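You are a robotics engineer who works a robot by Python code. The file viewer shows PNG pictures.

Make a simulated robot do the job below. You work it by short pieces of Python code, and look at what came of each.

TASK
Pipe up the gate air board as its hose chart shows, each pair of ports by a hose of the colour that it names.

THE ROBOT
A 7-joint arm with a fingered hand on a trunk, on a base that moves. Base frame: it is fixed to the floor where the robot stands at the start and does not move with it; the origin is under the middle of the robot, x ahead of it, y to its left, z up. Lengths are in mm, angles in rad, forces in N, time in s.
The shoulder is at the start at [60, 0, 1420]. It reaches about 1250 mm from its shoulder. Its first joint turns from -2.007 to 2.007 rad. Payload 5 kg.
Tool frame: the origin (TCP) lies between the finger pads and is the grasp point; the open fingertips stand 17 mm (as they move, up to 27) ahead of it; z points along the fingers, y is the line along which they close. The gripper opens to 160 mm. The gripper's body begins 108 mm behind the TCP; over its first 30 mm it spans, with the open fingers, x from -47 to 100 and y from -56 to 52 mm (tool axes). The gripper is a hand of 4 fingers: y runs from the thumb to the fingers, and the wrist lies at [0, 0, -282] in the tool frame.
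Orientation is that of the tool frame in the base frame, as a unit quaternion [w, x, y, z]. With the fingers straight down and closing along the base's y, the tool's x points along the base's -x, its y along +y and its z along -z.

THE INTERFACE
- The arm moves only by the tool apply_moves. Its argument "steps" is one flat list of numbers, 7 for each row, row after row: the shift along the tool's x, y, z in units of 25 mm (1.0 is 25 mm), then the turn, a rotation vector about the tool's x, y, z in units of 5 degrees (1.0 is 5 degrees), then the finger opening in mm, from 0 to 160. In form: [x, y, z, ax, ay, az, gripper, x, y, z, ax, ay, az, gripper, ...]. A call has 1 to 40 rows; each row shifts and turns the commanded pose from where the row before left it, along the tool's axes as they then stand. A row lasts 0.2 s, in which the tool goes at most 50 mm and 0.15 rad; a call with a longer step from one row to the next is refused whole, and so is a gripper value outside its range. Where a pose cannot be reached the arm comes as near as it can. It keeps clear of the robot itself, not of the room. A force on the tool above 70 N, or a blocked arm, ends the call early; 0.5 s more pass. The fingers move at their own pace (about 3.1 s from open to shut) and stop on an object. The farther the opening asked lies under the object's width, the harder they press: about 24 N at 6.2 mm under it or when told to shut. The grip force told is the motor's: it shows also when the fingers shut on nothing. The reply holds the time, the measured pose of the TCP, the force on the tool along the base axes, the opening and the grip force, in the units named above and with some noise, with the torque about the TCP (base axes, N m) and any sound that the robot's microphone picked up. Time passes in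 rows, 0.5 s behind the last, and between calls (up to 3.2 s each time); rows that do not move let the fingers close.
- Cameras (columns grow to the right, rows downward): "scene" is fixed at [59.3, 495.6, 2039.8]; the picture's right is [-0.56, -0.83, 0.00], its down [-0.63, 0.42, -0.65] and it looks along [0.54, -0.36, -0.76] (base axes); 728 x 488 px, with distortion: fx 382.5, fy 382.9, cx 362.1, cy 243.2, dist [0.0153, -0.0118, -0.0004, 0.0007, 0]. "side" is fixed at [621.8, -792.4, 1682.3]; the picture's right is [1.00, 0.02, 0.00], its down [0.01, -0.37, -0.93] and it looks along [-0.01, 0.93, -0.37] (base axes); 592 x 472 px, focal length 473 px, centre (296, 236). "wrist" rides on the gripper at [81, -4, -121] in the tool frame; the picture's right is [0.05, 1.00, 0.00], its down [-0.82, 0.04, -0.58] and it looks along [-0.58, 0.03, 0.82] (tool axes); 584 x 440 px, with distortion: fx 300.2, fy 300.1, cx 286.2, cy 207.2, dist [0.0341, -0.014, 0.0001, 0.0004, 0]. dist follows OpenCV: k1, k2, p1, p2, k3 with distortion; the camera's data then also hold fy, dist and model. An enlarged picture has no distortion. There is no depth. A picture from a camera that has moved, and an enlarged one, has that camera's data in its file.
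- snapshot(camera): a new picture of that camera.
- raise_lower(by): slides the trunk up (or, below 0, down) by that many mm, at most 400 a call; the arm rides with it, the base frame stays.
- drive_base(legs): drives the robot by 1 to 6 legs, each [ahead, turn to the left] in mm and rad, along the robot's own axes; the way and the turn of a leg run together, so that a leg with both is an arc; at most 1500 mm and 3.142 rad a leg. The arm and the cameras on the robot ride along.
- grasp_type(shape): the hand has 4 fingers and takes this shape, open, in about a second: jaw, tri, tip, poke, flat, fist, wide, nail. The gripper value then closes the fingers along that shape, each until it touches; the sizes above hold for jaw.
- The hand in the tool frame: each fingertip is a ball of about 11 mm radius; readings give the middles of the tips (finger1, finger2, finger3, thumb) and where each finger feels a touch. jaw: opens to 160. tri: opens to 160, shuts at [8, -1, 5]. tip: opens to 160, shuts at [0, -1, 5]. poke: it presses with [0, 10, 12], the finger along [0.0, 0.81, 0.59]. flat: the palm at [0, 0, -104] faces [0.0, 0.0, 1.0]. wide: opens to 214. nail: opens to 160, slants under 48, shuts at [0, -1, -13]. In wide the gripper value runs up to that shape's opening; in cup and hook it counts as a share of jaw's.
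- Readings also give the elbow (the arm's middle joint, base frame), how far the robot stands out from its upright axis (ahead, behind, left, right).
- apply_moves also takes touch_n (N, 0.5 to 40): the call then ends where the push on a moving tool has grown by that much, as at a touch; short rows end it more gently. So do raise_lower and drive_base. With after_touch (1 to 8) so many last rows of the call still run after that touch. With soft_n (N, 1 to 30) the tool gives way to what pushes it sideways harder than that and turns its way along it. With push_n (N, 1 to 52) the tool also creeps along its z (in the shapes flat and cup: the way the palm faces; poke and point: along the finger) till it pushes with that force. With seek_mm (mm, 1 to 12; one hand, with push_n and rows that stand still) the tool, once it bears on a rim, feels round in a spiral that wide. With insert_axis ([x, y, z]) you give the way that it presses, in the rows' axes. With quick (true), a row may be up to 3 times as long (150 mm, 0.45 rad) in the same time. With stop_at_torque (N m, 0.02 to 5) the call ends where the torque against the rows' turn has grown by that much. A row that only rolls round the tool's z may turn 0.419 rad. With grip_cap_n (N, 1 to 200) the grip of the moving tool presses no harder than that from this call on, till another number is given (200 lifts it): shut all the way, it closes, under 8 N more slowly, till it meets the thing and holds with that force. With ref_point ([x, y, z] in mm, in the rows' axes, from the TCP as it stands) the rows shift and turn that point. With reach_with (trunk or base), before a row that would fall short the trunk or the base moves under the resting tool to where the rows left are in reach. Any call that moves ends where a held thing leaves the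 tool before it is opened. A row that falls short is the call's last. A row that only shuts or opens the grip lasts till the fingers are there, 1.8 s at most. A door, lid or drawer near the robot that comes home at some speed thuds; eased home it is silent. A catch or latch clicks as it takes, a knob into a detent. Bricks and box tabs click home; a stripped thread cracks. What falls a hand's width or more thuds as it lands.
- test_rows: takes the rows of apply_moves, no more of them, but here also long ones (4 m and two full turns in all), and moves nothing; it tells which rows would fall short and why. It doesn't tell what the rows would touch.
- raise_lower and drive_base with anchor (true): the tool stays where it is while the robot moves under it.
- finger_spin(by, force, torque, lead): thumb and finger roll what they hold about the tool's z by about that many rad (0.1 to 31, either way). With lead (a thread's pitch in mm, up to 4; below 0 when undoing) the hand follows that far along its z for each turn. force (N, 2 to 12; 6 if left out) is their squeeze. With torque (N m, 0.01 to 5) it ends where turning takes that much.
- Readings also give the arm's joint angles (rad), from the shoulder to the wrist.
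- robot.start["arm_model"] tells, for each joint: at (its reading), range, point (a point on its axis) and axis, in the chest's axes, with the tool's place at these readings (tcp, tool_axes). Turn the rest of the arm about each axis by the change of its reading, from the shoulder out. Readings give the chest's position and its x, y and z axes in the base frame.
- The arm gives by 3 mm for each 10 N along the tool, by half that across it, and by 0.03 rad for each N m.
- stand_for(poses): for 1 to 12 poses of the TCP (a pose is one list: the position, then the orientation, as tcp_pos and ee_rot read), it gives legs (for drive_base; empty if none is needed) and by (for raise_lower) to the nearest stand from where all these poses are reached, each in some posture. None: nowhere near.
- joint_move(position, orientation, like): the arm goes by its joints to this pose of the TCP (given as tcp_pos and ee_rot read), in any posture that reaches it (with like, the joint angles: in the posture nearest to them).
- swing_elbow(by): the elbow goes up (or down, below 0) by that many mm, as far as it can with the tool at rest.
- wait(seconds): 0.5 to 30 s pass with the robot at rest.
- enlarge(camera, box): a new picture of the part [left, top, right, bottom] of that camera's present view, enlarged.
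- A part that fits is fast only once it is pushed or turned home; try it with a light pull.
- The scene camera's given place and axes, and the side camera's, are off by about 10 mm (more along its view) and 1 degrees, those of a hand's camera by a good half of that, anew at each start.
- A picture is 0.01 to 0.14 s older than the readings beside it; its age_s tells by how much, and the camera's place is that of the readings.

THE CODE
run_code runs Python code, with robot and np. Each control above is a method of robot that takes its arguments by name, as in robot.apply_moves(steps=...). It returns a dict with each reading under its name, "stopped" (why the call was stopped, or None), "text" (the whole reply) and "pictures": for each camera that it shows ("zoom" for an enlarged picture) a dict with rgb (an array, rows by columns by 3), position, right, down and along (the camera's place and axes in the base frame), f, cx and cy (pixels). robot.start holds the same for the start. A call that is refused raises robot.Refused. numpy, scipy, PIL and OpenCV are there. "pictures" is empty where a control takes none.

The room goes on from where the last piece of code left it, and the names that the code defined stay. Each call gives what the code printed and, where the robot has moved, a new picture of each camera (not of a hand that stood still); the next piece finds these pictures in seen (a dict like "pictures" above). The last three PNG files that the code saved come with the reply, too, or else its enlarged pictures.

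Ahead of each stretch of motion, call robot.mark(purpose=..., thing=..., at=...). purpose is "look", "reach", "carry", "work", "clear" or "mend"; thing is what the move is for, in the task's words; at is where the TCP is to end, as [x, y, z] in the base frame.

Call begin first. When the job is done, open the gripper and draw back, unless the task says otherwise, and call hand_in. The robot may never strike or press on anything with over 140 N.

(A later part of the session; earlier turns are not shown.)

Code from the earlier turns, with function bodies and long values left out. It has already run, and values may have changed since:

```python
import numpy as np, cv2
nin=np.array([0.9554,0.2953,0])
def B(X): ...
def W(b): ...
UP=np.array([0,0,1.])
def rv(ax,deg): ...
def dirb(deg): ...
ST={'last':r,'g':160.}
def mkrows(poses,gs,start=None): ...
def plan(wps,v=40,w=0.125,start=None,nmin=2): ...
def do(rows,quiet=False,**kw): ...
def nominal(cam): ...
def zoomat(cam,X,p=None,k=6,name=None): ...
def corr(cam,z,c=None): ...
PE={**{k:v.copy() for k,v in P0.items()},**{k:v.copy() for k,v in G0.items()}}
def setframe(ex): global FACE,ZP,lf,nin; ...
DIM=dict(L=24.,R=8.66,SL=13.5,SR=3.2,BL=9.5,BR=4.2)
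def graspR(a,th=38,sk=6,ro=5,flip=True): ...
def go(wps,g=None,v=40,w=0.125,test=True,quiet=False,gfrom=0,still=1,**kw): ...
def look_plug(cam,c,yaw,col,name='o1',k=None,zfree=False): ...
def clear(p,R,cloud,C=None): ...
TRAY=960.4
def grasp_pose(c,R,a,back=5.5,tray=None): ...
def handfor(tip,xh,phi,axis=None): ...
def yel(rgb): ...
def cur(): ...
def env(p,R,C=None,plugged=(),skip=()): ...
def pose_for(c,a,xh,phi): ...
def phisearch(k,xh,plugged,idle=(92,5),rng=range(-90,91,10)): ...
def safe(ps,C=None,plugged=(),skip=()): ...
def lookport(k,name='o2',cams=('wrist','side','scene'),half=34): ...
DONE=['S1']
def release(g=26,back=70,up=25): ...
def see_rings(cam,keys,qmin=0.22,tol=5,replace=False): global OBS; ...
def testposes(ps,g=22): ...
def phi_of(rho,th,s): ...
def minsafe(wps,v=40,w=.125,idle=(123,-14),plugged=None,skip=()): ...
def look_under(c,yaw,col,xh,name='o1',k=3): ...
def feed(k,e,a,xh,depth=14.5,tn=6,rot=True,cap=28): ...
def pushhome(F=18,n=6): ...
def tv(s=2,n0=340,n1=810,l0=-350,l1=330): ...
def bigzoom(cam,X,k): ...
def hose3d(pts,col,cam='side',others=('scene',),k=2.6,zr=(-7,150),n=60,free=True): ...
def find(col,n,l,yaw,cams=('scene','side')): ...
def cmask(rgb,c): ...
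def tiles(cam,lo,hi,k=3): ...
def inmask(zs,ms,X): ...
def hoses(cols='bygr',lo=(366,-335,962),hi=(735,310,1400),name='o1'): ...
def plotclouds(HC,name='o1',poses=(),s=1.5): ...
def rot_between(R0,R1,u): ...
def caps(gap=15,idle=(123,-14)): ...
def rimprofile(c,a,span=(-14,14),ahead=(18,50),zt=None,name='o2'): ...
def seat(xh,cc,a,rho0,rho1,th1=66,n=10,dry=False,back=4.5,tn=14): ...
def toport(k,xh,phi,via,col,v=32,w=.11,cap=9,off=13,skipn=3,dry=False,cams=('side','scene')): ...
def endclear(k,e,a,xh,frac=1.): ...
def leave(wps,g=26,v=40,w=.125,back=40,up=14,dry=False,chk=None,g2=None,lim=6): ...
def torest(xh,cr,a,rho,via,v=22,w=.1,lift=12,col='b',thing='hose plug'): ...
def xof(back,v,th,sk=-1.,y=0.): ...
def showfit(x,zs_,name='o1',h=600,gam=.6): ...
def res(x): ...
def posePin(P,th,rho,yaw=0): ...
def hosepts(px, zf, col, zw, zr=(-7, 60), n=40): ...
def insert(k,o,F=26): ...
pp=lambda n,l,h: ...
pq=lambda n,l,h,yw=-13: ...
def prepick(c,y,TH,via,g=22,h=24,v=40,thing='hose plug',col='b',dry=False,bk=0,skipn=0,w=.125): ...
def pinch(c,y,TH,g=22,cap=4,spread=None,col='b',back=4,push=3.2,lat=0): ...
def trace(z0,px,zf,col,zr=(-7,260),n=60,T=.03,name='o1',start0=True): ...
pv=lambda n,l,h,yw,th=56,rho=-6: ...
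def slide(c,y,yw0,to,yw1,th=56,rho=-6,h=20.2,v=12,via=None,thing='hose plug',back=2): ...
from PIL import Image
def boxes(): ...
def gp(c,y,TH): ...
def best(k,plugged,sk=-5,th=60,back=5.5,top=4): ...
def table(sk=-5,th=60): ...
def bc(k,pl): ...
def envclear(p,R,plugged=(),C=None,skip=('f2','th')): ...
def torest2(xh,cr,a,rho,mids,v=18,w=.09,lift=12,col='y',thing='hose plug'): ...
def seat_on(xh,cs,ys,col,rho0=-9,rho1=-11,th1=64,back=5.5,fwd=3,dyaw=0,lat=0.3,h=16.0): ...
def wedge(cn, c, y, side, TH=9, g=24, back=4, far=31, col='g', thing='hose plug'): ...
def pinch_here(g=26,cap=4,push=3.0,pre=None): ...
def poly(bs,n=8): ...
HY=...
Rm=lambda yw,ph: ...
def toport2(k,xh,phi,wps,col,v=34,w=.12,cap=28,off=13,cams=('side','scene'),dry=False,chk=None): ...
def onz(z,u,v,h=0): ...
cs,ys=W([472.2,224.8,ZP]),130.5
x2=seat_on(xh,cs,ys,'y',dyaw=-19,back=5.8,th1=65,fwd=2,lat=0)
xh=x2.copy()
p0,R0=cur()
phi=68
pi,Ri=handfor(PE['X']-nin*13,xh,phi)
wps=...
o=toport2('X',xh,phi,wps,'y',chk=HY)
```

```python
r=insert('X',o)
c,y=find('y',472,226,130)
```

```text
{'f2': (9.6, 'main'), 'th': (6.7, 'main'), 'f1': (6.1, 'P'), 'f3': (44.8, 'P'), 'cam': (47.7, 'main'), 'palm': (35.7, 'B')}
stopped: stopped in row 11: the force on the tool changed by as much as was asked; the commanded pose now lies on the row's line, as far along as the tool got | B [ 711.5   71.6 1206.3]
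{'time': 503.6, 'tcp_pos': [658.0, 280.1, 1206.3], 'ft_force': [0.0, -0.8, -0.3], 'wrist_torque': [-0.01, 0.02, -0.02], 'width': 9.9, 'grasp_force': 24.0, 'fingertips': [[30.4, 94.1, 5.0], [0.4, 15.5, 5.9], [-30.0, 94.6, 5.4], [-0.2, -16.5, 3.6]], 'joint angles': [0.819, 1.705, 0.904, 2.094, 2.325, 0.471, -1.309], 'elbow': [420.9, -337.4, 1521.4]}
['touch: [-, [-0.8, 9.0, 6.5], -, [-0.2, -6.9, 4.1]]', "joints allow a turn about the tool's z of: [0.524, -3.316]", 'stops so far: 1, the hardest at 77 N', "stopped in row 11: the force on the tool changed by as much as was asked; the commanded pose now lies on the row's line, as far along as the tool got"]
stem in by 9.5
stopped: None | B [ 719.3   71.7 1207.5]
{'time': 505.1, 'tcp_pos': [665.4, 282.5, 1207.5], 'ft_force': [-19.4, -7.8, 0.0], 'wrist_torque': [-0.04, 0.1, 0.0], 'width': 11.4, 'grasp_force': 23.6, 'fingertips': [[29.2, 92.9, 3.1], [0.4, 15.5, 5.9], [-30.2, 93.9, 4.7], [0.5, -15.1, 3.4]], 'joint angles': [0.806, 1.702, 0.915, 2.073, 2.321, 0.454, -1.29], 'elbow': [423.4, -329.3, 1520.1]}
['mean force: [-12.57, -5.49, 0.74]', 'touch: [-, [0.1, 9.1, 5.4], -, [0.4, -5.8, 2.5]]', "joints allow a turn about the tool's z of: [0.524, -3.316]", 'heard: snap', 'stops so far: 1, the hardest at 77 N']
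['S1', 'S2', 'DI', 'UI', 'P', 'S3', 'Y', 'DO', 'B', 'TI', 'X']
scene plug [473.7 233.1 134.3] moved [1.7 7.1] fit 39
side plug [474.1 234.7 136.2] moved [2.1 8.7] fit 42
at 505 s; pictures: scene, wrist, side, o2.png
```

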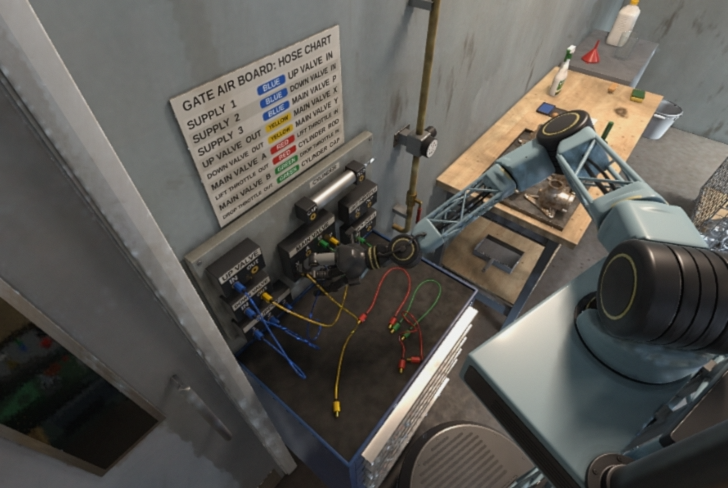

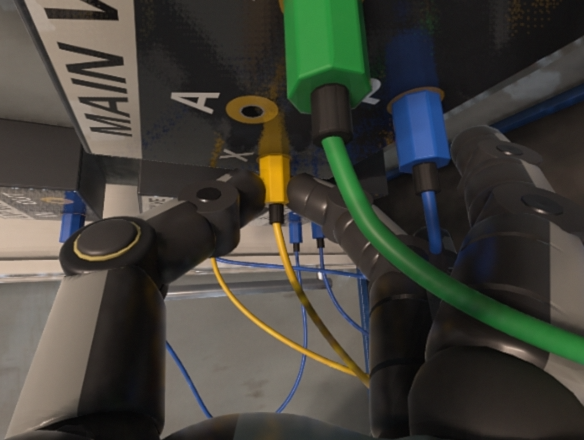

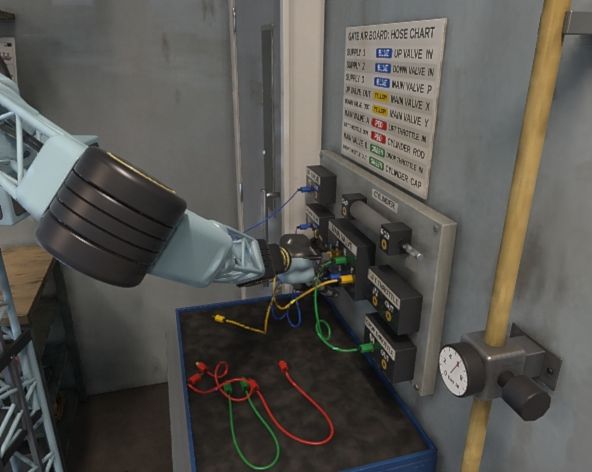

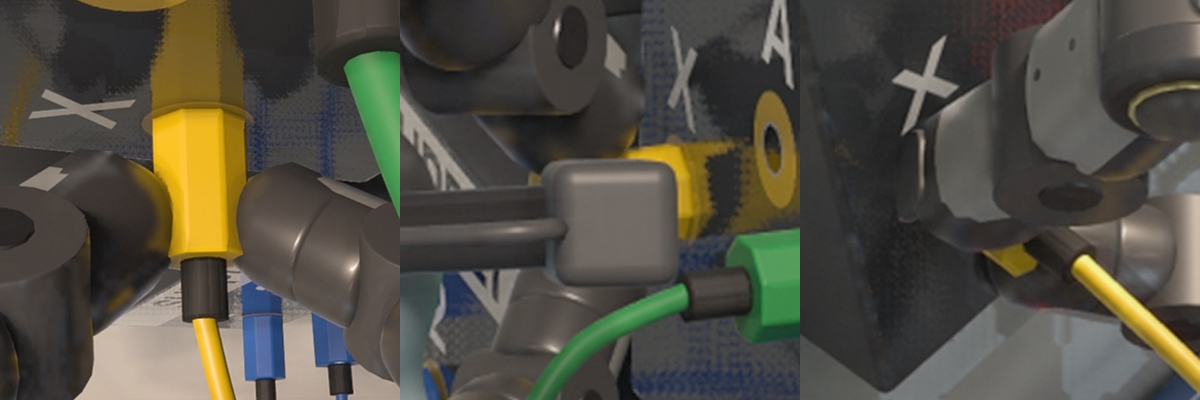

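```python
TH=9.5;yh=137;Rg=graspR(dirb(yh),TH,0,-1.8);pg=grasp_pose(c,Rg,dirb(y),back=4);p0,R0=cur()
HX=poly([(706,72,1204),(670,68,1190),(635,60,1145),(600,50,1085),(575,50,1030),(555,110,990),(500,205,970)])
HB1=poly([(706,254,1104),(600,258,1100),(545,262,1125),(528,264,1170),(560,262,1230),(640,258,1270),(706,255,1325)])
wps=[(W([618,12,1245]),rot_between(R0,Rg,.12)),(W([515,100,1175]),rot_between(R0,Rg,.5)),(W([455,172,1050]),rot_between(R0,Rg,.8)),(pg+UP*22,Rg)]
r=leave(wps,g=24,g2=21,back=48,up=8,chk=np.vstack([HX,HY,HB1]))
if r: o=look_plug('wrist',c,y,'y')
```

```text
rows 30 min clear 24 (24.1, 'f2/tray') [30.7, 46.6, 48.9, 48.4, 47.7, 49.6, 44.7, 37.7, 38.1, 45.3, 59.6, 76.1, 79.8, 74.4, 79.2, 91.5, 87.0, 75.2, 65.9, 58.8, 50.2, 39.9, 30.6, 25.6, 24.1, 24.1]
hose [5.7, -0.8, -9.4, 8.2, 24.7, 27.4, 22.2, 14.0, 3.7, -7.8, 2.3, 13.6, 4.2, -0.4, -0.0, -2.6, 6.0, -2.2, 12.4, 24.8, 37.4, 41.4, 35.1, 27.1, 25.5, 19.5, 11.6, 8.6, 8.6]
stopped: None | B [476.7 230.4 998.3]
{'time': 512.1, 'tcp_pos': [386.5, 361.8, 998.3], 'ft_force': [0.5, -0.3, 0.5], 'wrist_torque': [0.06, 0.05, -0.02], 'width': 20.0, 'grasp_force': 0.0, 'fingertips': [[29.7, 124.8, -13.8], [0.4, 20.4, 5.7], [-30.1, 124.9, -15.1], [-0.3, -23.6, 4.0]], 'joint angles': [0.122, 1.705, 0.939, 1.953, 1.323, -0.958, -2.36], 'elbow': [549.3, -23.7, 1515.6]}
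["joints allow a turn about the tool's z of: [1.745, -0.698]", 'stops so far: 1, the hardest at 77 N']
err [-0.5  0.6 -2.8]
wrist plug [498.8 167.8 212.3] moved [ 25.2 -65.3] fit 0
at 512 s; pictures: scene, wrist, side, o1.png
```

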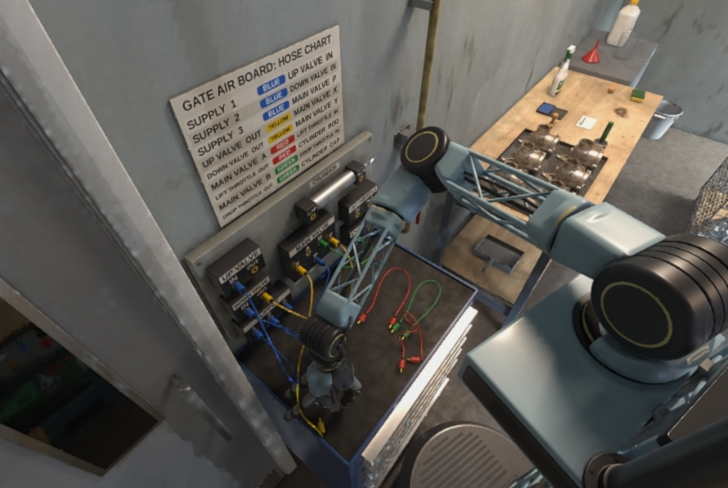

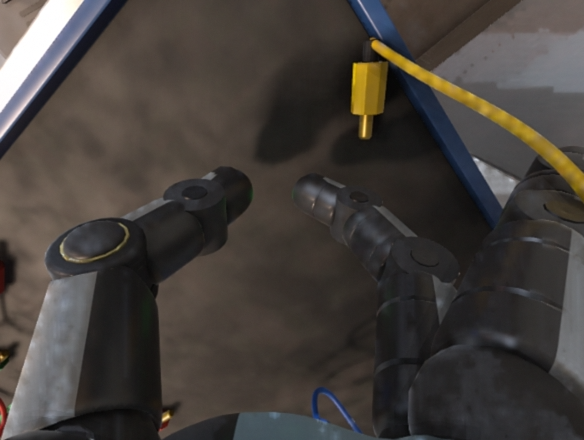

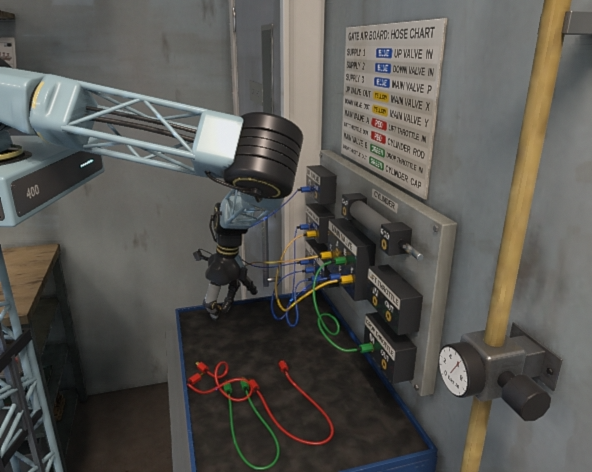

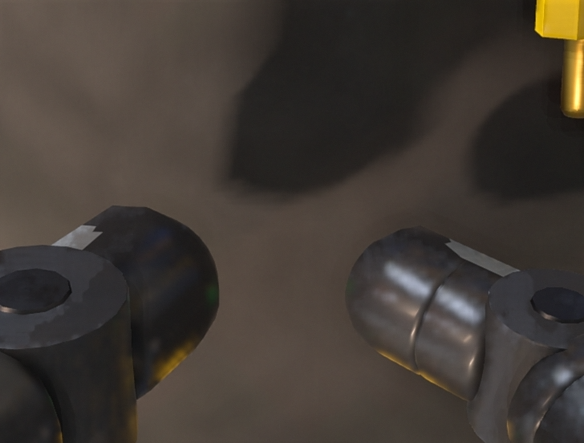

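```python
z1=corr('side',zoomat('side',W([560,220,1080]),corr('side',nominal('side')),k=3.8));Image.fromarray(z1['rgb']).save('o1.png')
z2=corr('scene',zoomat('scene',W([560,230,1070]),corr('scene',nominal('scene')),k=2.8));Image.fromarray(z2['rgb']).save('o2.png')
zw=corr('wrist',seen['wrist']);print(B(onz(zw,365,138)),B(onz(zw,368,88)),B(onz(zw,373,42)))
cc=onz(zw,368,88);c,y=look_plug('wrist',cc,-40,'y',name='o3')
p,R=cur();print([B(p+R@t).round() for t in np.array(ST['last']['fingertips'])])
```

```text
[490.72979378 284.53898794 968.27233203] [469.86517748 300.05086699 968.27233203] [453.82145086 313.29085062 968.27233203]
wrist plug [470.  300.1 -37.4] moved [0.1 0.1] fit 17
[array([ 542.,  341., 1013.]), array([489., 247., 993.]), array([ 585.,  300., 1005.]), array([459., 214., 996.])]
at 512 s; pictures: o1.png, o2.png, o3.png
```

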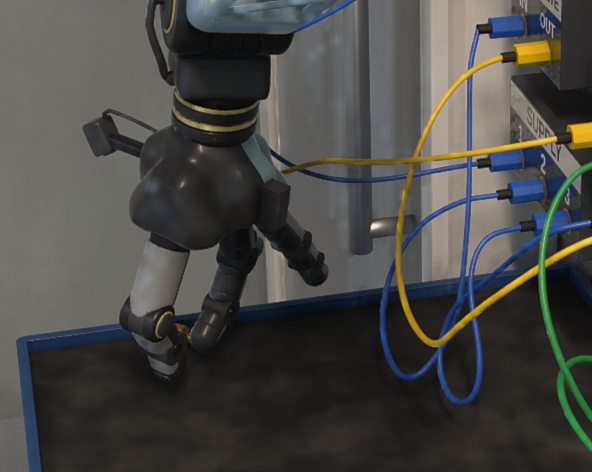

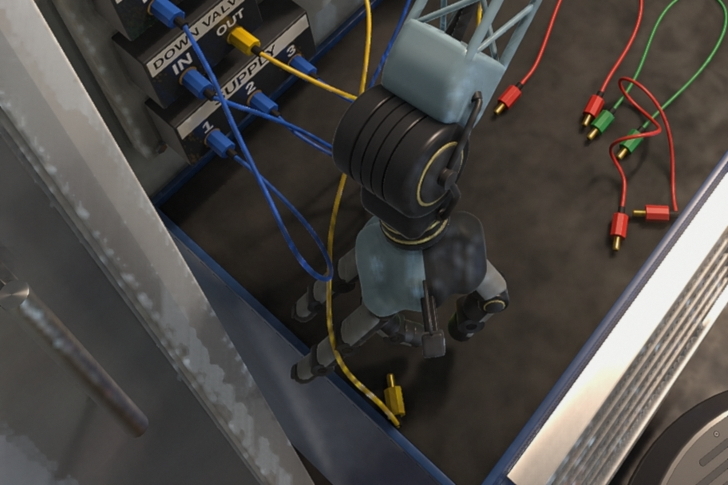

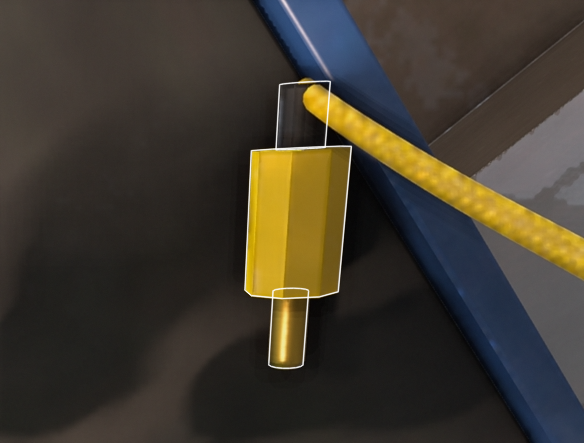

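```python
p0,R0=cur();a=dirb(137)
R1=rv(a,24)@R0
print('idle tips',[B(W([425,170,1085])+R1@t).round() for t in ([30,124,-15],[-30,124,-15])],'wrist',B(W([425,170,1085])+R1@[0,0,-282]).round())
wps=[(W([445,192,1035]),rot_between(R0,R1,.6)),(W([425,170,1088]),R1)]
print(minsafe(wps,24,.09))
robot.mark(purpose='mend',thing='yellow hose caught on the idle fingers: slip it off',at=[float(x) for x in wps[-1][0]])
r=go(wps,g=40,v=24,w=.09)
z1=corr('side',zoomat('side',W([560,220,1080]),corr('side',nominal('side')),k=3.3));Image.fromarray(z1['rgb']).save('o1.png')
z2=corr('scene',zoomat('scene',W([560,230,1070]),corr('scene',nominal('scene')),k=2.8));Image.fromarray(z2['rgb']).save('o2.png')
```

```text
idle tips [array([ 488.,  276., 1049.]), array([ 528.,  232., 1040.])] wrist [ 541.  228. 1335.]
(7, 0, (23.9, 'f2/tray'))
stopped: None | B [ 423.9  170.7 1087.2]
{'time': 514.3, 'tcp_pos': [353.9, 289.1, 1087.2], 'ft_force': [0.6, -0.4, -0.9], 'wrist_torque': [-0.02, 0.02, 0.0], 'width': 39.1, 'grasp_force': 0.1, 'fingertips': [[30.0, 116.6, -8.1], [-0.1, 29.4, 6.1], [-30.1, 124.9, -15.1], [-0.5, -32.0, 4.1]], 'joint angles': [0.075, 1.587, 0.988, 1.967, 1.763, -1.26, -2.443], 'elbow': [561.8, 2.1, 1581.6]}
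["joints allow a turn about the tool's z of: [6.109, -0.524]", 'stops so far: 1, the hardest at 77 N']
err [-1.1  0.7 -0.8] [ 0.27 -0.43  0.16]
at 515 s; pictures: scene, wrist, side, o1.png, o2.png
```

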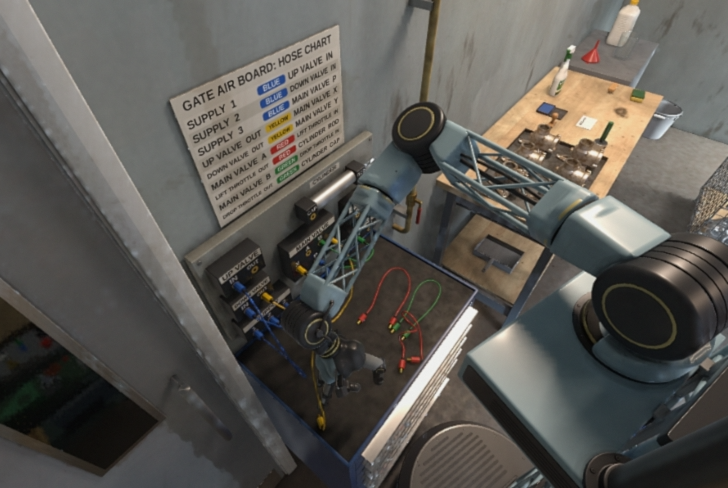

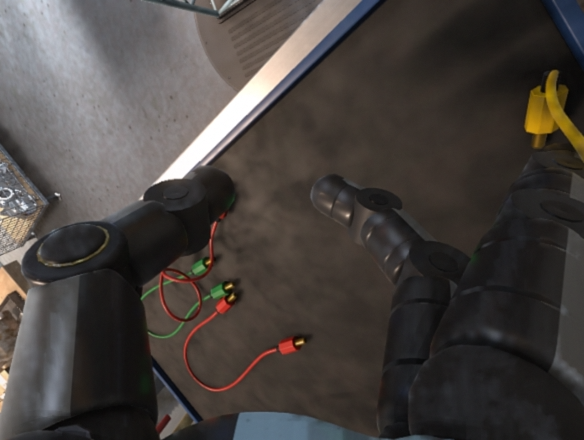

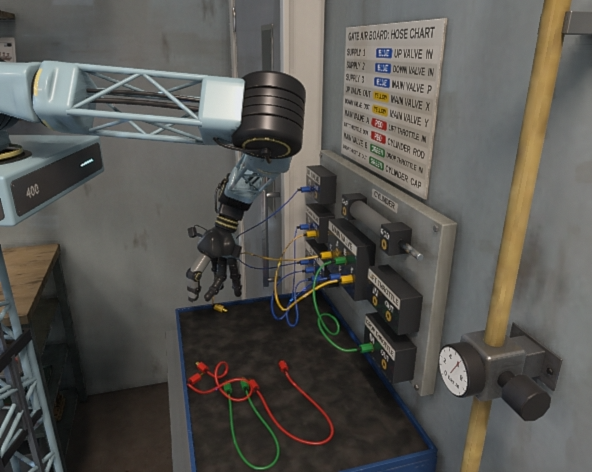

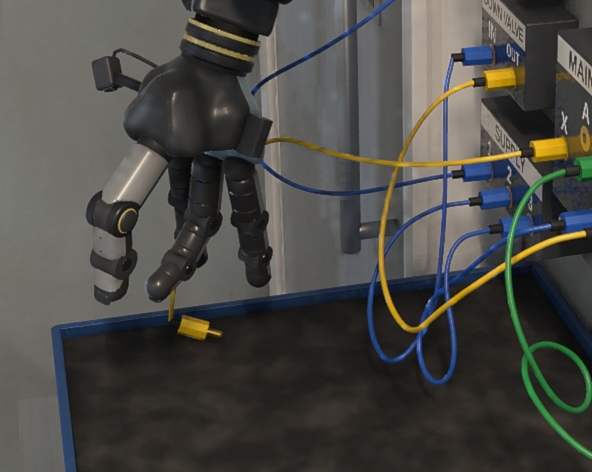

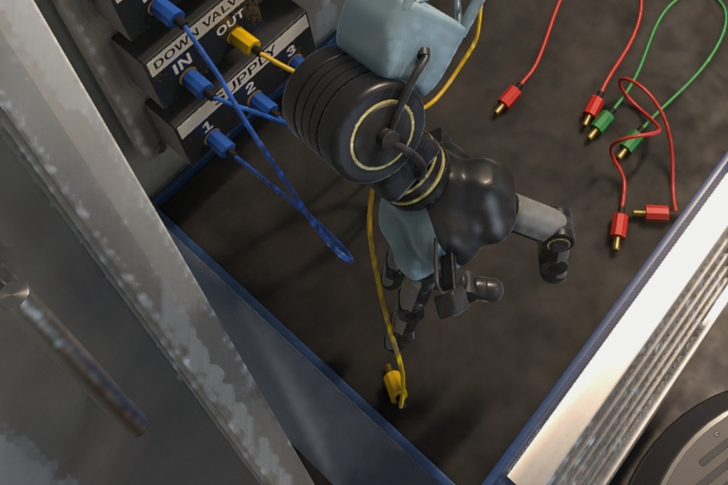

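```python
wps=[(W([428,150,1135]),R1),(W([440,140,1195]),rv(a,16)@R0)]
print(minsafe(wps,24,.09))
robot.mark(purpose='mend',thing='yellow hose caught on the idle fingers: slip it off',at=[float(x) for x in wps[-1][0]])
r=go(wps,g=40,v=28,w=.09)
z1=corr('side',zoomat('side',W([560,220,1100]),corr('side',nominal('side')),k=3.1));Image.fromarray(z1['rgb']).save('o1.png')
z2=corr('scene',zoomat('scene',W([560,230,1070]),corr('scene',nominal('scene')),k=2.8));Image.fromarray(z2['rgb']).save('o2.png')
```

```text
(7, 0, (75.3, 'f3/tray'))
stopped: None | B [ 441.   137.9 1193.9]
{'time': 516.7, 'tcp_pos': [380.0, 262.9, 1193.9], 'ft_force': [-0.2, 0.6, 0.3], 'wrist_torque': [0.04, -0.01, 0.02], 'width': 39.1, 'grasp_force': 0.0, 'fingertips': [[30.0, 120.8, -11.7], [-0.1, 29.4, 6.1], [-30.1, 124.9, -15.1], [-0.5, -32.0, 4.1]], 'joint angles': [0.244, 1.421, 1.126, 2.152, 1.805, -1.248, -2.47], 'elbow': [551.9, -84.6, 1664.0]}
["joints allow a turn about the tool's z of: [6.283, -0.524]", 'stops so far: 1, the hardest at 77 N']
err [ 1.  -2.1 -1.1] [-0.07  0.12  0.16]
at 517 s; pictures: scene, wrist, side, o1.png, o2.png
```

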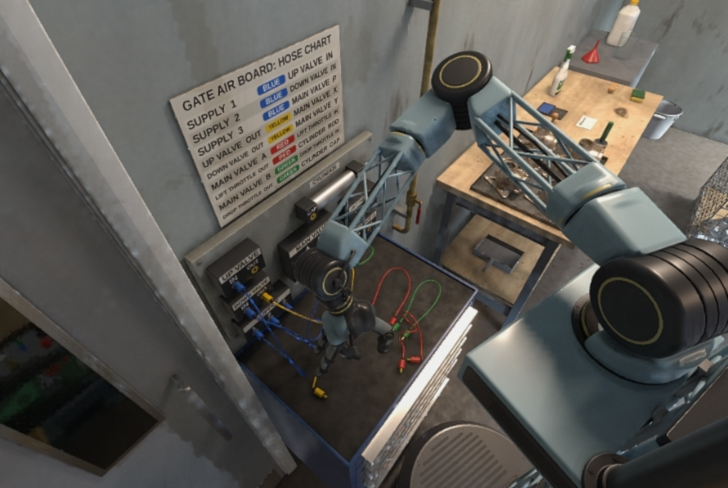

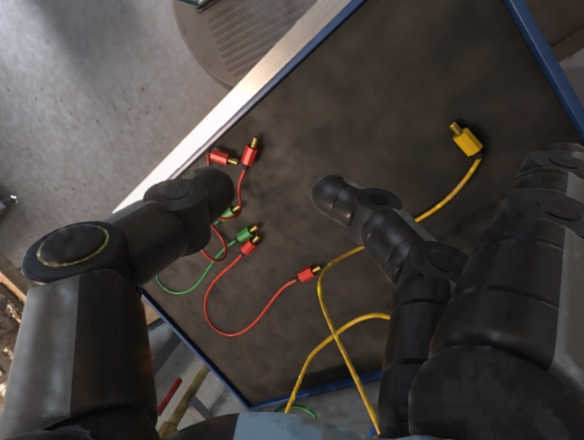

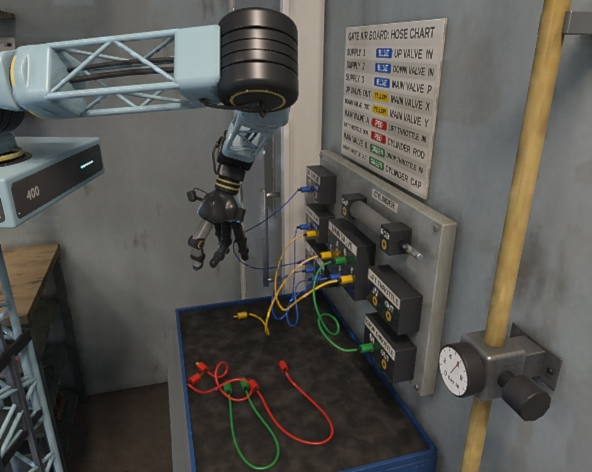

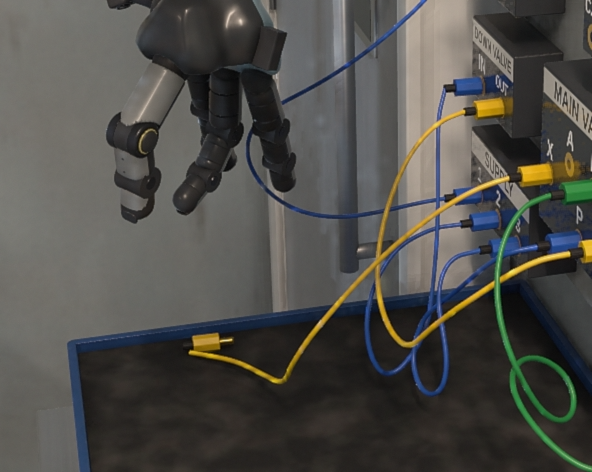

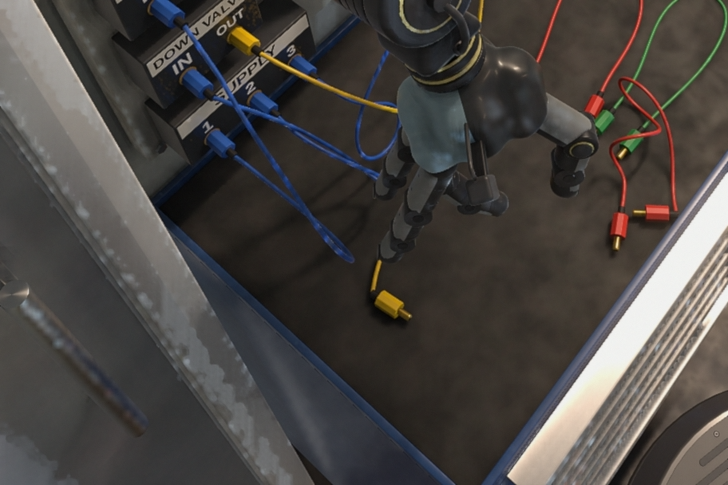

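```python
zw=corr('wrist',robot.snapshot(camera='wrist')['pictures']['wrist']);Image.fromarray(zw['rgb']).save('o3.png')
print(B(onz(zw,453,124)),B(onz(zw,467,141)))
tv(s=3,n0=350,n1=700,l0=-50,l1=330)
```

```text
[512.66591066 233.44349886 968.27233203] [536.03413432 235.66632517 968.27233203]
at 517 s; pictures: o3.png, o1.png, o2.png
```

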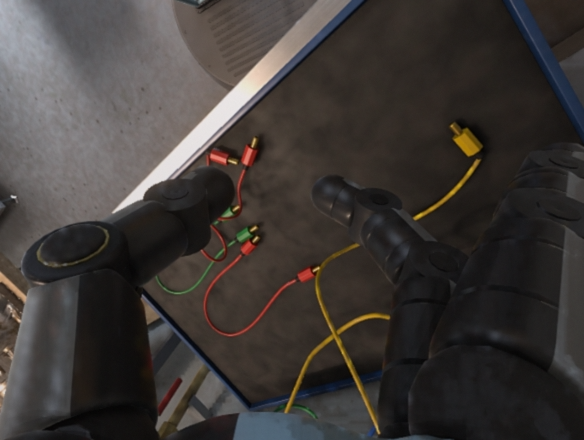

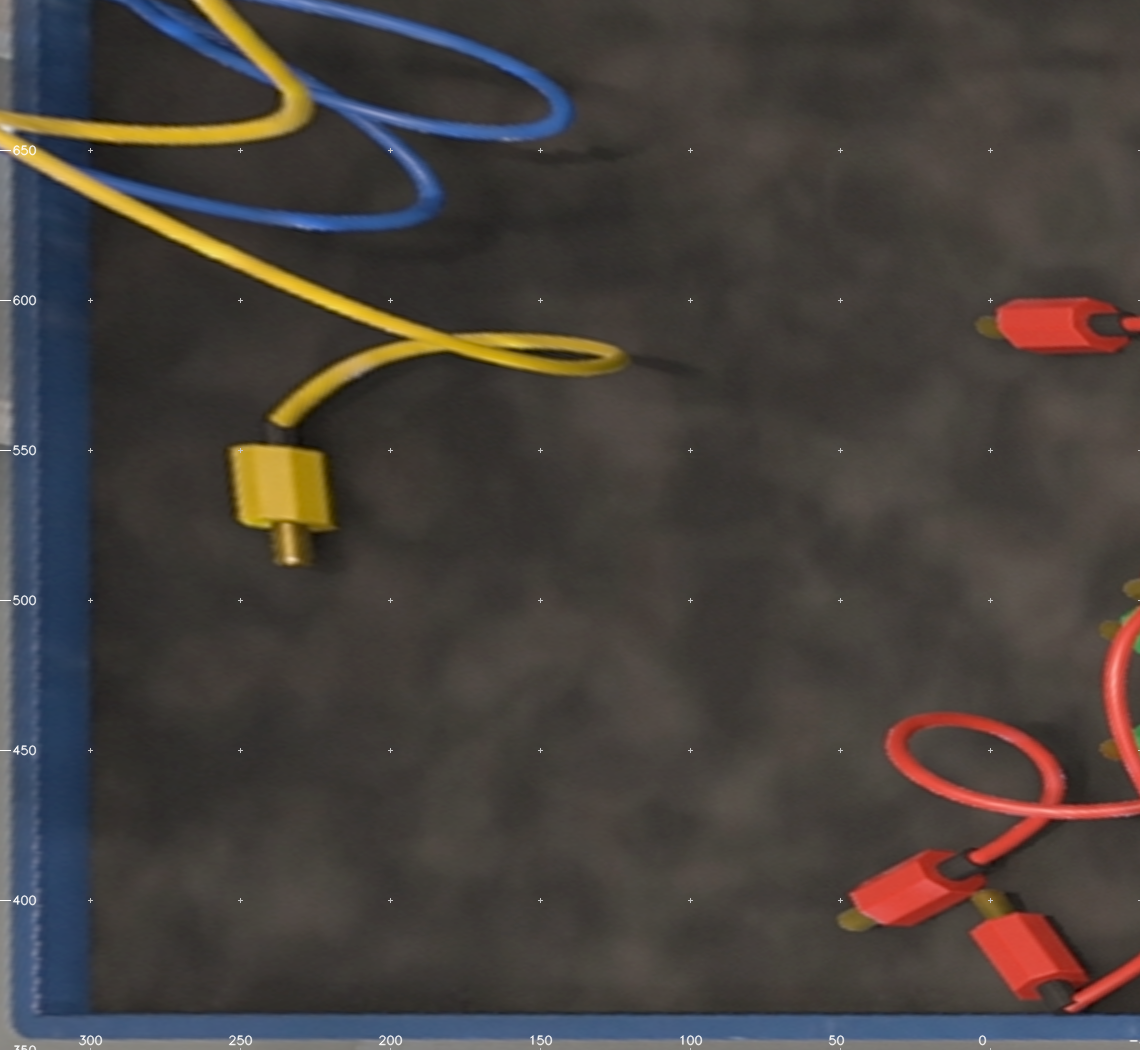

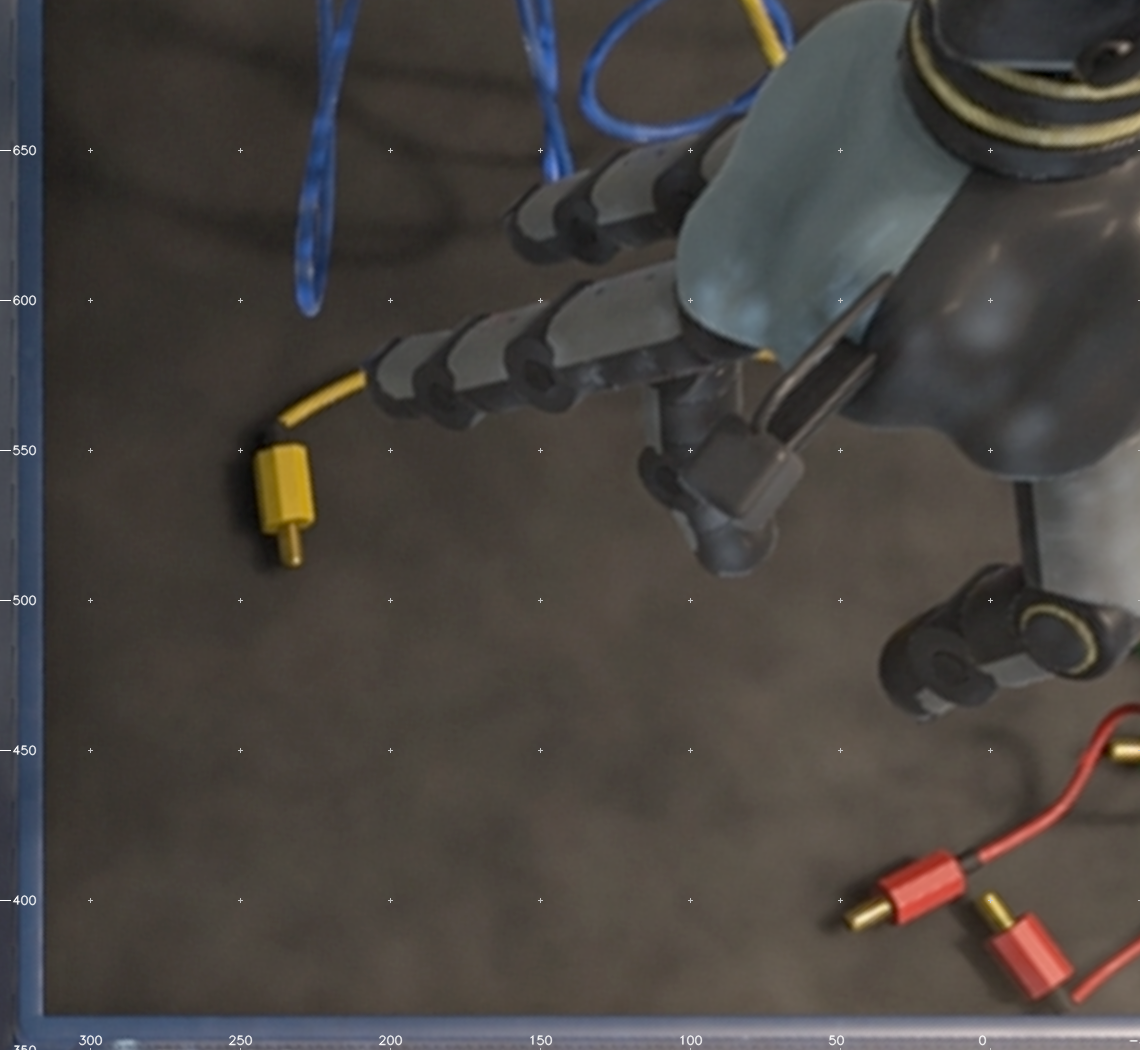

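```python
c,y=find('y',537,235,185)
TH=9.5;yh=137;Rg=graspR(dirb(yh),TH,0,-1.8);t2=np.array([0,29.4,6.1])
f2at=lambda n,l,h,R=Rg:(W([n,l,TRAY+h])-R@t2,R)
p0,R0=cur()
wps=[(W([428,165,1085]),rot_between(R0,Rg,.6)),(W([452,196,1022]),Rg),f2at(547,260,34)]
ps=plan(wps,32,.1);print([x[0] for x in safe(ps,caps(gap=40),DONE)]);print([min(clear(a_,b_,HB1,caps(gap=40)).values()) for a_,b_ in ps])
HX=poly([(706,72,1204),(660,70,1180),(620,75,1120),(585,90,1040),(580,110,1000),(585,170,975),(560,236,968)]);print([min(clear(a_,b_,HX,caps(gap=40)).values()) for a_,b_ in ps])
robot.mark(purpose='mend',thing='yellow hose plug that swung round',at=[float(x) for x in wps[-1][0]])
r=go(wps,g=40,v=32,w=.1)
if r: c,y=look_plug('wrist',c,y,'y')
```

```text
scene plug [537.2 235.  187.1] moved [0.2 0. ] fit 17
side plug [537.8 236.5 186.2] moved [0.8 1.5] fit 40
[147.0, 151.3, 140.2, 116.8, 92.6, 63.3, 44.2, 33.6, 26.2, 24.2, 24.1]
[21.0, 29.8, 36.5, 38.6, 42.6, 44.7, 42.4, 22.4, -5.2, -20.9, -21.8]
[146.1, 145.6, 133.8, 111.1, 88.1, 64.2, 55.8, 58.1, 40.4, 29.4, 28.2]
stopped: None | B [ 527.5  238.7 1001.8]
{'time': 520.0, 'tcp_pos': [432.6, 384.9, 1001.8], 'ft_force': [0.1, -0.1, 0.3], 'wrist_torque': [-0.06, 0.0, -0.01], 'width': 39.0, 'grasp_force': 0.1, 'fingertips': [[30.0, 125.1, -15.0], [-0.1, 29.4, 6.1], [-30.1, 124.9, -15.1], [-0.5, -32.0, 4.1]], 'joint angles': [0.11, 1.71, 0.988, 1.838, 1.431, -0.977, -2.505], 'elbow': [549.5, -17.6, 1517.9]}
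["joints allow a turn about the tool's z of: [2.793, -0.524]", 'stops so far: 1, the hardest at 77 N']
err [-0.3  0.8  0.5] [-0.13  0.48  0.1 ]
wrist plug [539.6 235.9 187.3] moved [2.4 0.9] fit 17
at 520 s; pictures: scene, wrist, side, o1.png
```

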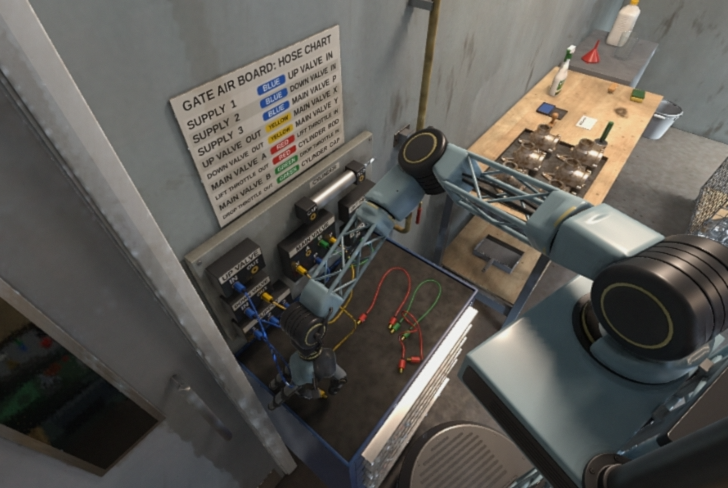

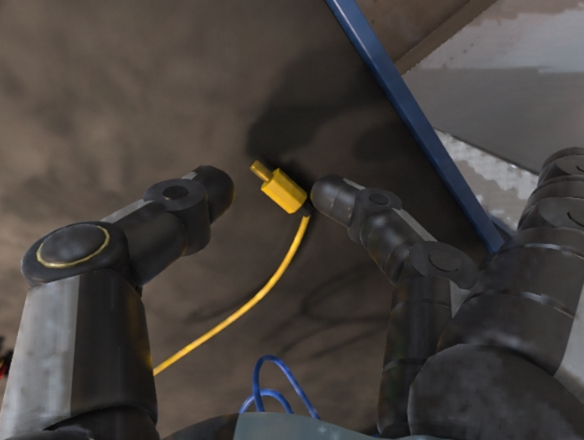

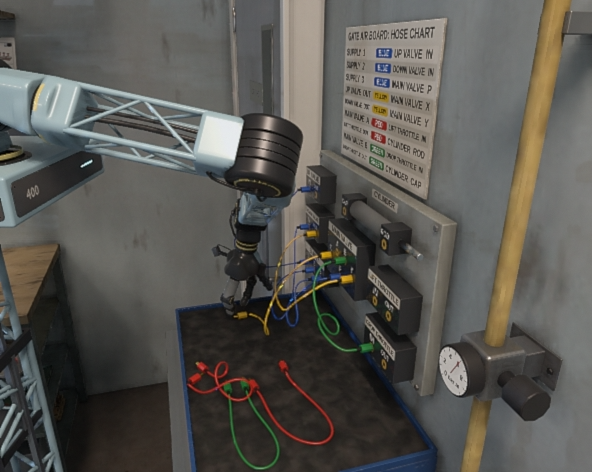

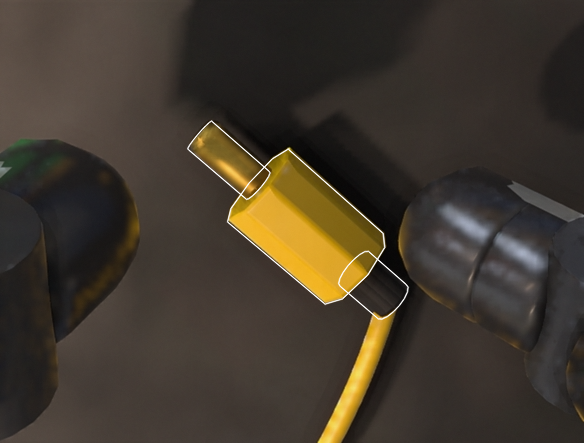

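```python
p0,R0=cur()
ps=[f2at(*q) for q in [(548,260,26),(549,259,18),(549,256,15.5),(548.5,251,15.5),(548,246,15.5),(547.5,241,15.5),(547,238,15.5),(550,241,15.5),(551,242,15.5)]]
robot.mark(purpose='mend',thing='yellow hose plug: turn it in line with its hose',at=[float(x) for x in ps[-1][0]])
r=do(mkrows(ps,[40]*len(ps),start=(p0,R0)),touch_n=12)
c,y=look_plug('wrist',W([534,229,ZP]),145,'y')
```

```text
stopped: None | B [531.6 221.6 982.8]
{'time': 523.2, 'tcp_pos': [441.6, 369.8, 982.8], 'ft_force': [-0.2, 0.3, -1.0], 'wrist_torque': [-0.01, -0.03, -0.01], 'width': 39.0, 'grasp_force': 0.0, 'fingertips': [[30.0, 125.1, -15.0], [-0.1, 29.4, 6.1], [-30.1, 124.9, -15.1], [-0.5, -32.0, 4.1]], 'joint angles': [0.133, 1.731, 0.958, 1.82, 1.395, -0.955, -2.522], 'elbow': [550.9, -32.5, 1508.1]}
["joints allow a turn about the tool's z of: [2.269, -0.524]", 'stops so far: 1, the hardest at 77 N']
wrist plug [536.2 223.5 166.3] moved [ 2.2 -5.5] fit 12
at 523 s; pictures: scene, wrist, side, o1.png
```

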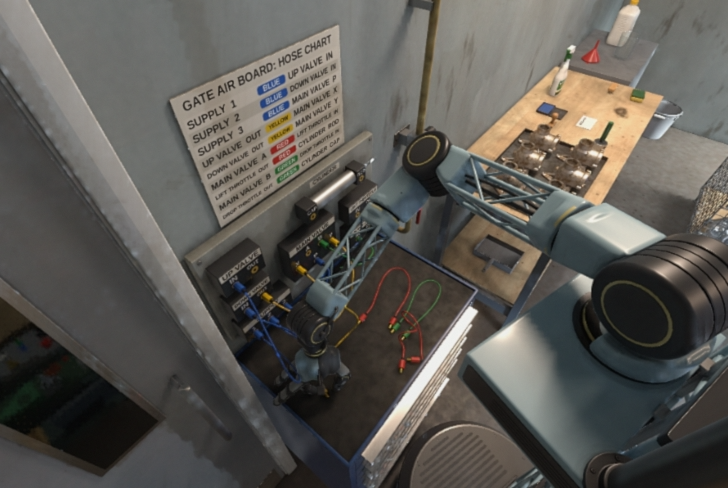

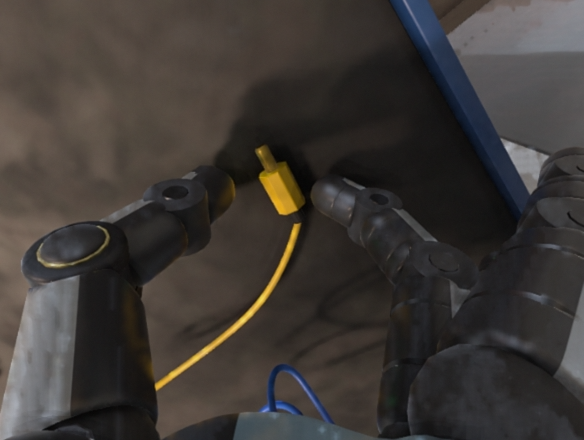

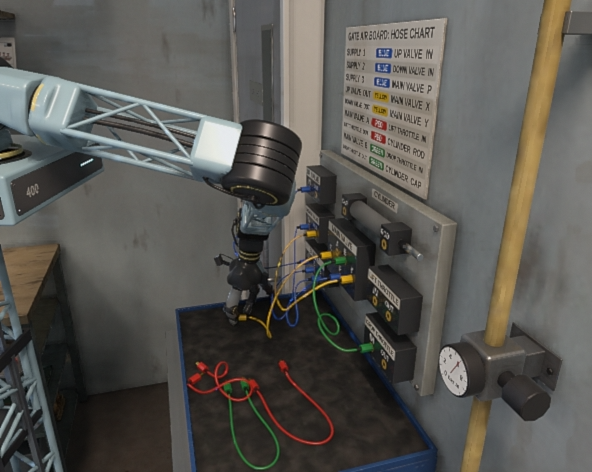

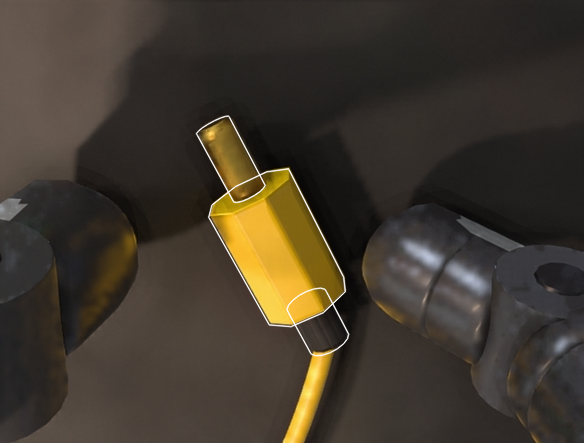

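```python
p0,R0=cur()
ps=[f2at(*q) for q in [(554,239,15.5),(553,234,15.5),(551,229,15.5),(549,224,15.5),(547,220,15.5),(545.5,217,15.5),(549,220,15.5),(550,221,15.5)]]
r=do(mkrows(ps,[40]*len(ps),start=(p0,R0)),touch_n=12)
c,y=look_plug('wrist',W([531,210,ZP]),140,'y')
```

```text
stopped: None | B [530.8 197.6 982.4]
{'time': 525.3, 'tcp_pos': [448.0, 346.6, 982.4], 'ft_force': [0.3, -1.2, -0.4], 'wrist_torque': [0.0, -0.01, 0.0], 'width': 39.0, 'grasp_force': 0.0, 'fingertips': [[30.0, 125.1, -15.0], [-0.1, 29.4, 6.1], [-30.1, 124.9, -15.1], [-0.5, -32.0, 4.1]], 'joint angles': [0.168, 1.716, 0.939, 1.84, 1.403, -0.942, -2.546], 'elbow': [549.7, -50.0, 1517.7]}
["joints allow a turn about the tool's z of: [2.443, -0.349]", 'stops so far: 1, the hardest at 77 N']
wrist plug [527.9 211.6 134.2] moved [-3.1  1.6] fit 12
at 525 s; pictures: scene, wrist, side, o1.png
```

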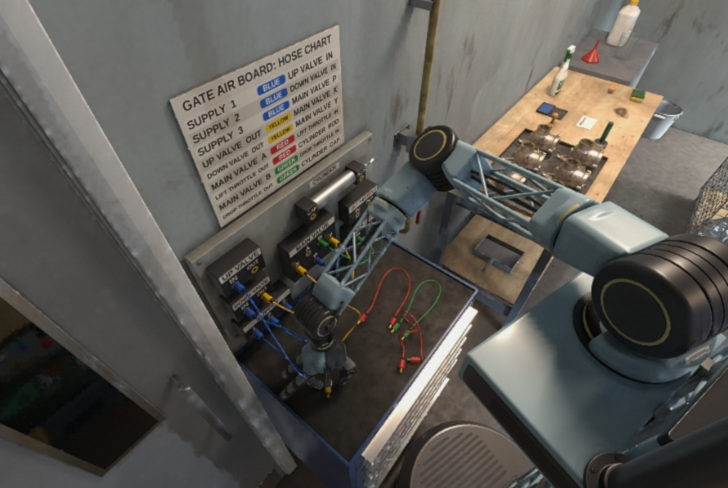

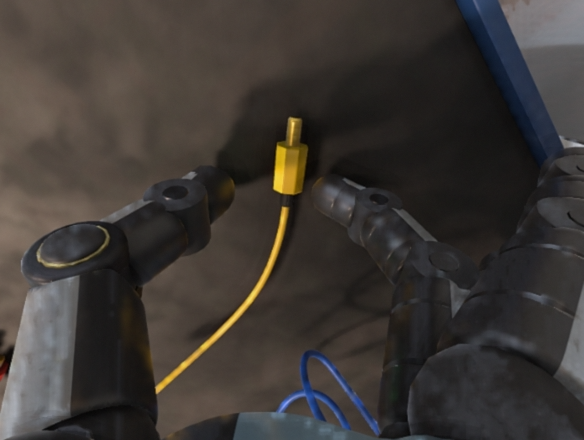

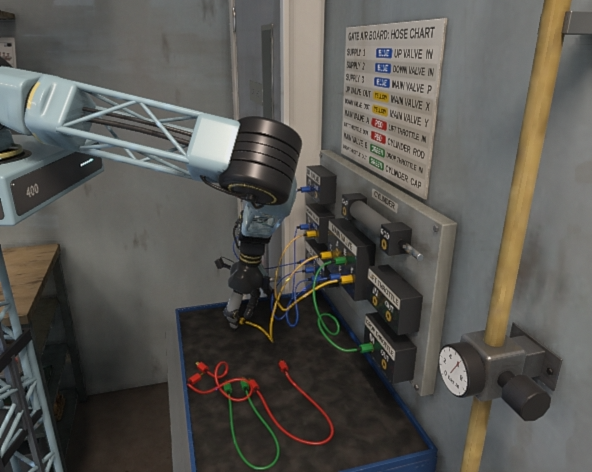

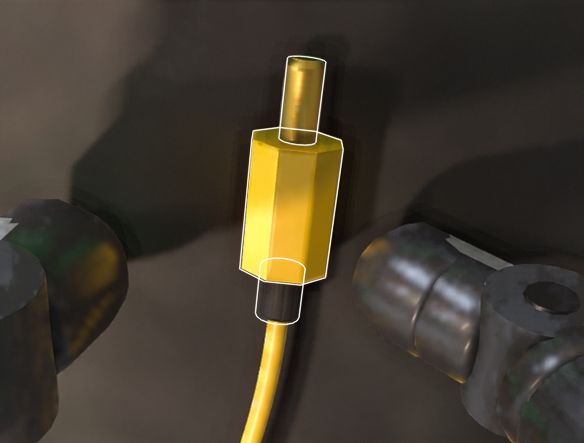

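```python
robot.mark(purpose='reach',thing='yellow hose plug',at=[float(x) for x in c])
xh=pinch(c,y-1,9,g=22,col='y',back=4,push=3)
cs,ys=find('r',591,-25,91,cams=('scene','side'))
z1=corr('side',zoomat('side',W([620,0,1080]),corr('side',nominal('side')),k=3.1));Image.fromarray(z1['rgb']).save('o2.png')
z2=corr('scene',zoomat('scene',W([620,0,1070]),corr('scene',nominal('scene')),k=3.4));Image.fromarray(z2['rgb']).save('o3.png')
```

```text
down [531.4 208.6 982.7] [0.5, -0.3, 0.6] []
stopped: None | B [530.2 207.3 979.2]
{'time': 528.7, 'tcp_pos': [444.5, 355.7, 979.2], 'ft_force': [0.2, -0.1, 3.4], 'wrist_torque': [0.01, -0.01, -0.02], 'width': 10.3, 'grasp_force': 4.3, 'fingertips': [[30.1, 110.8, -4.6], [0.4, 17.0, 5.6], [-30.2, 109.6, -2.6], [0.2, -17.3, 4.3]], 'joint angles': [0.154, 1.724, 0.941, 1.834, 1.382, -0.941, -2.456], 'elbow': [550.2, -40.2, 1510.9]}
['mean force: [-0.01, 0.16, 1.45]', 'touch: [-, [-2.8, 9.7, 12.1], -, [-1.2, -9.5, 9.8]]', "joints allow a turn about the tool's z of: [2.094, -0.524]", 'stops so far: 1, the hardest at 77 N']
x0 [ 2.3  0.  11.6  9.   0.   0. ]
in hand [ 2.7  0.1 11.9  8.4 -0.6  1. ] fit 35 tip [509.4 230.  968.4] pitch 0.7 yaw 133.6
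scene plug [591.7 -24.1  91.6] moved [0.7 0.9] fit 66
side plug [591.6 -24.9  92.1] moved [0.6 0.1] fit 42
at 529 s; pictures: scene, wrist, side, o1.png, o2.png, o3.png
```

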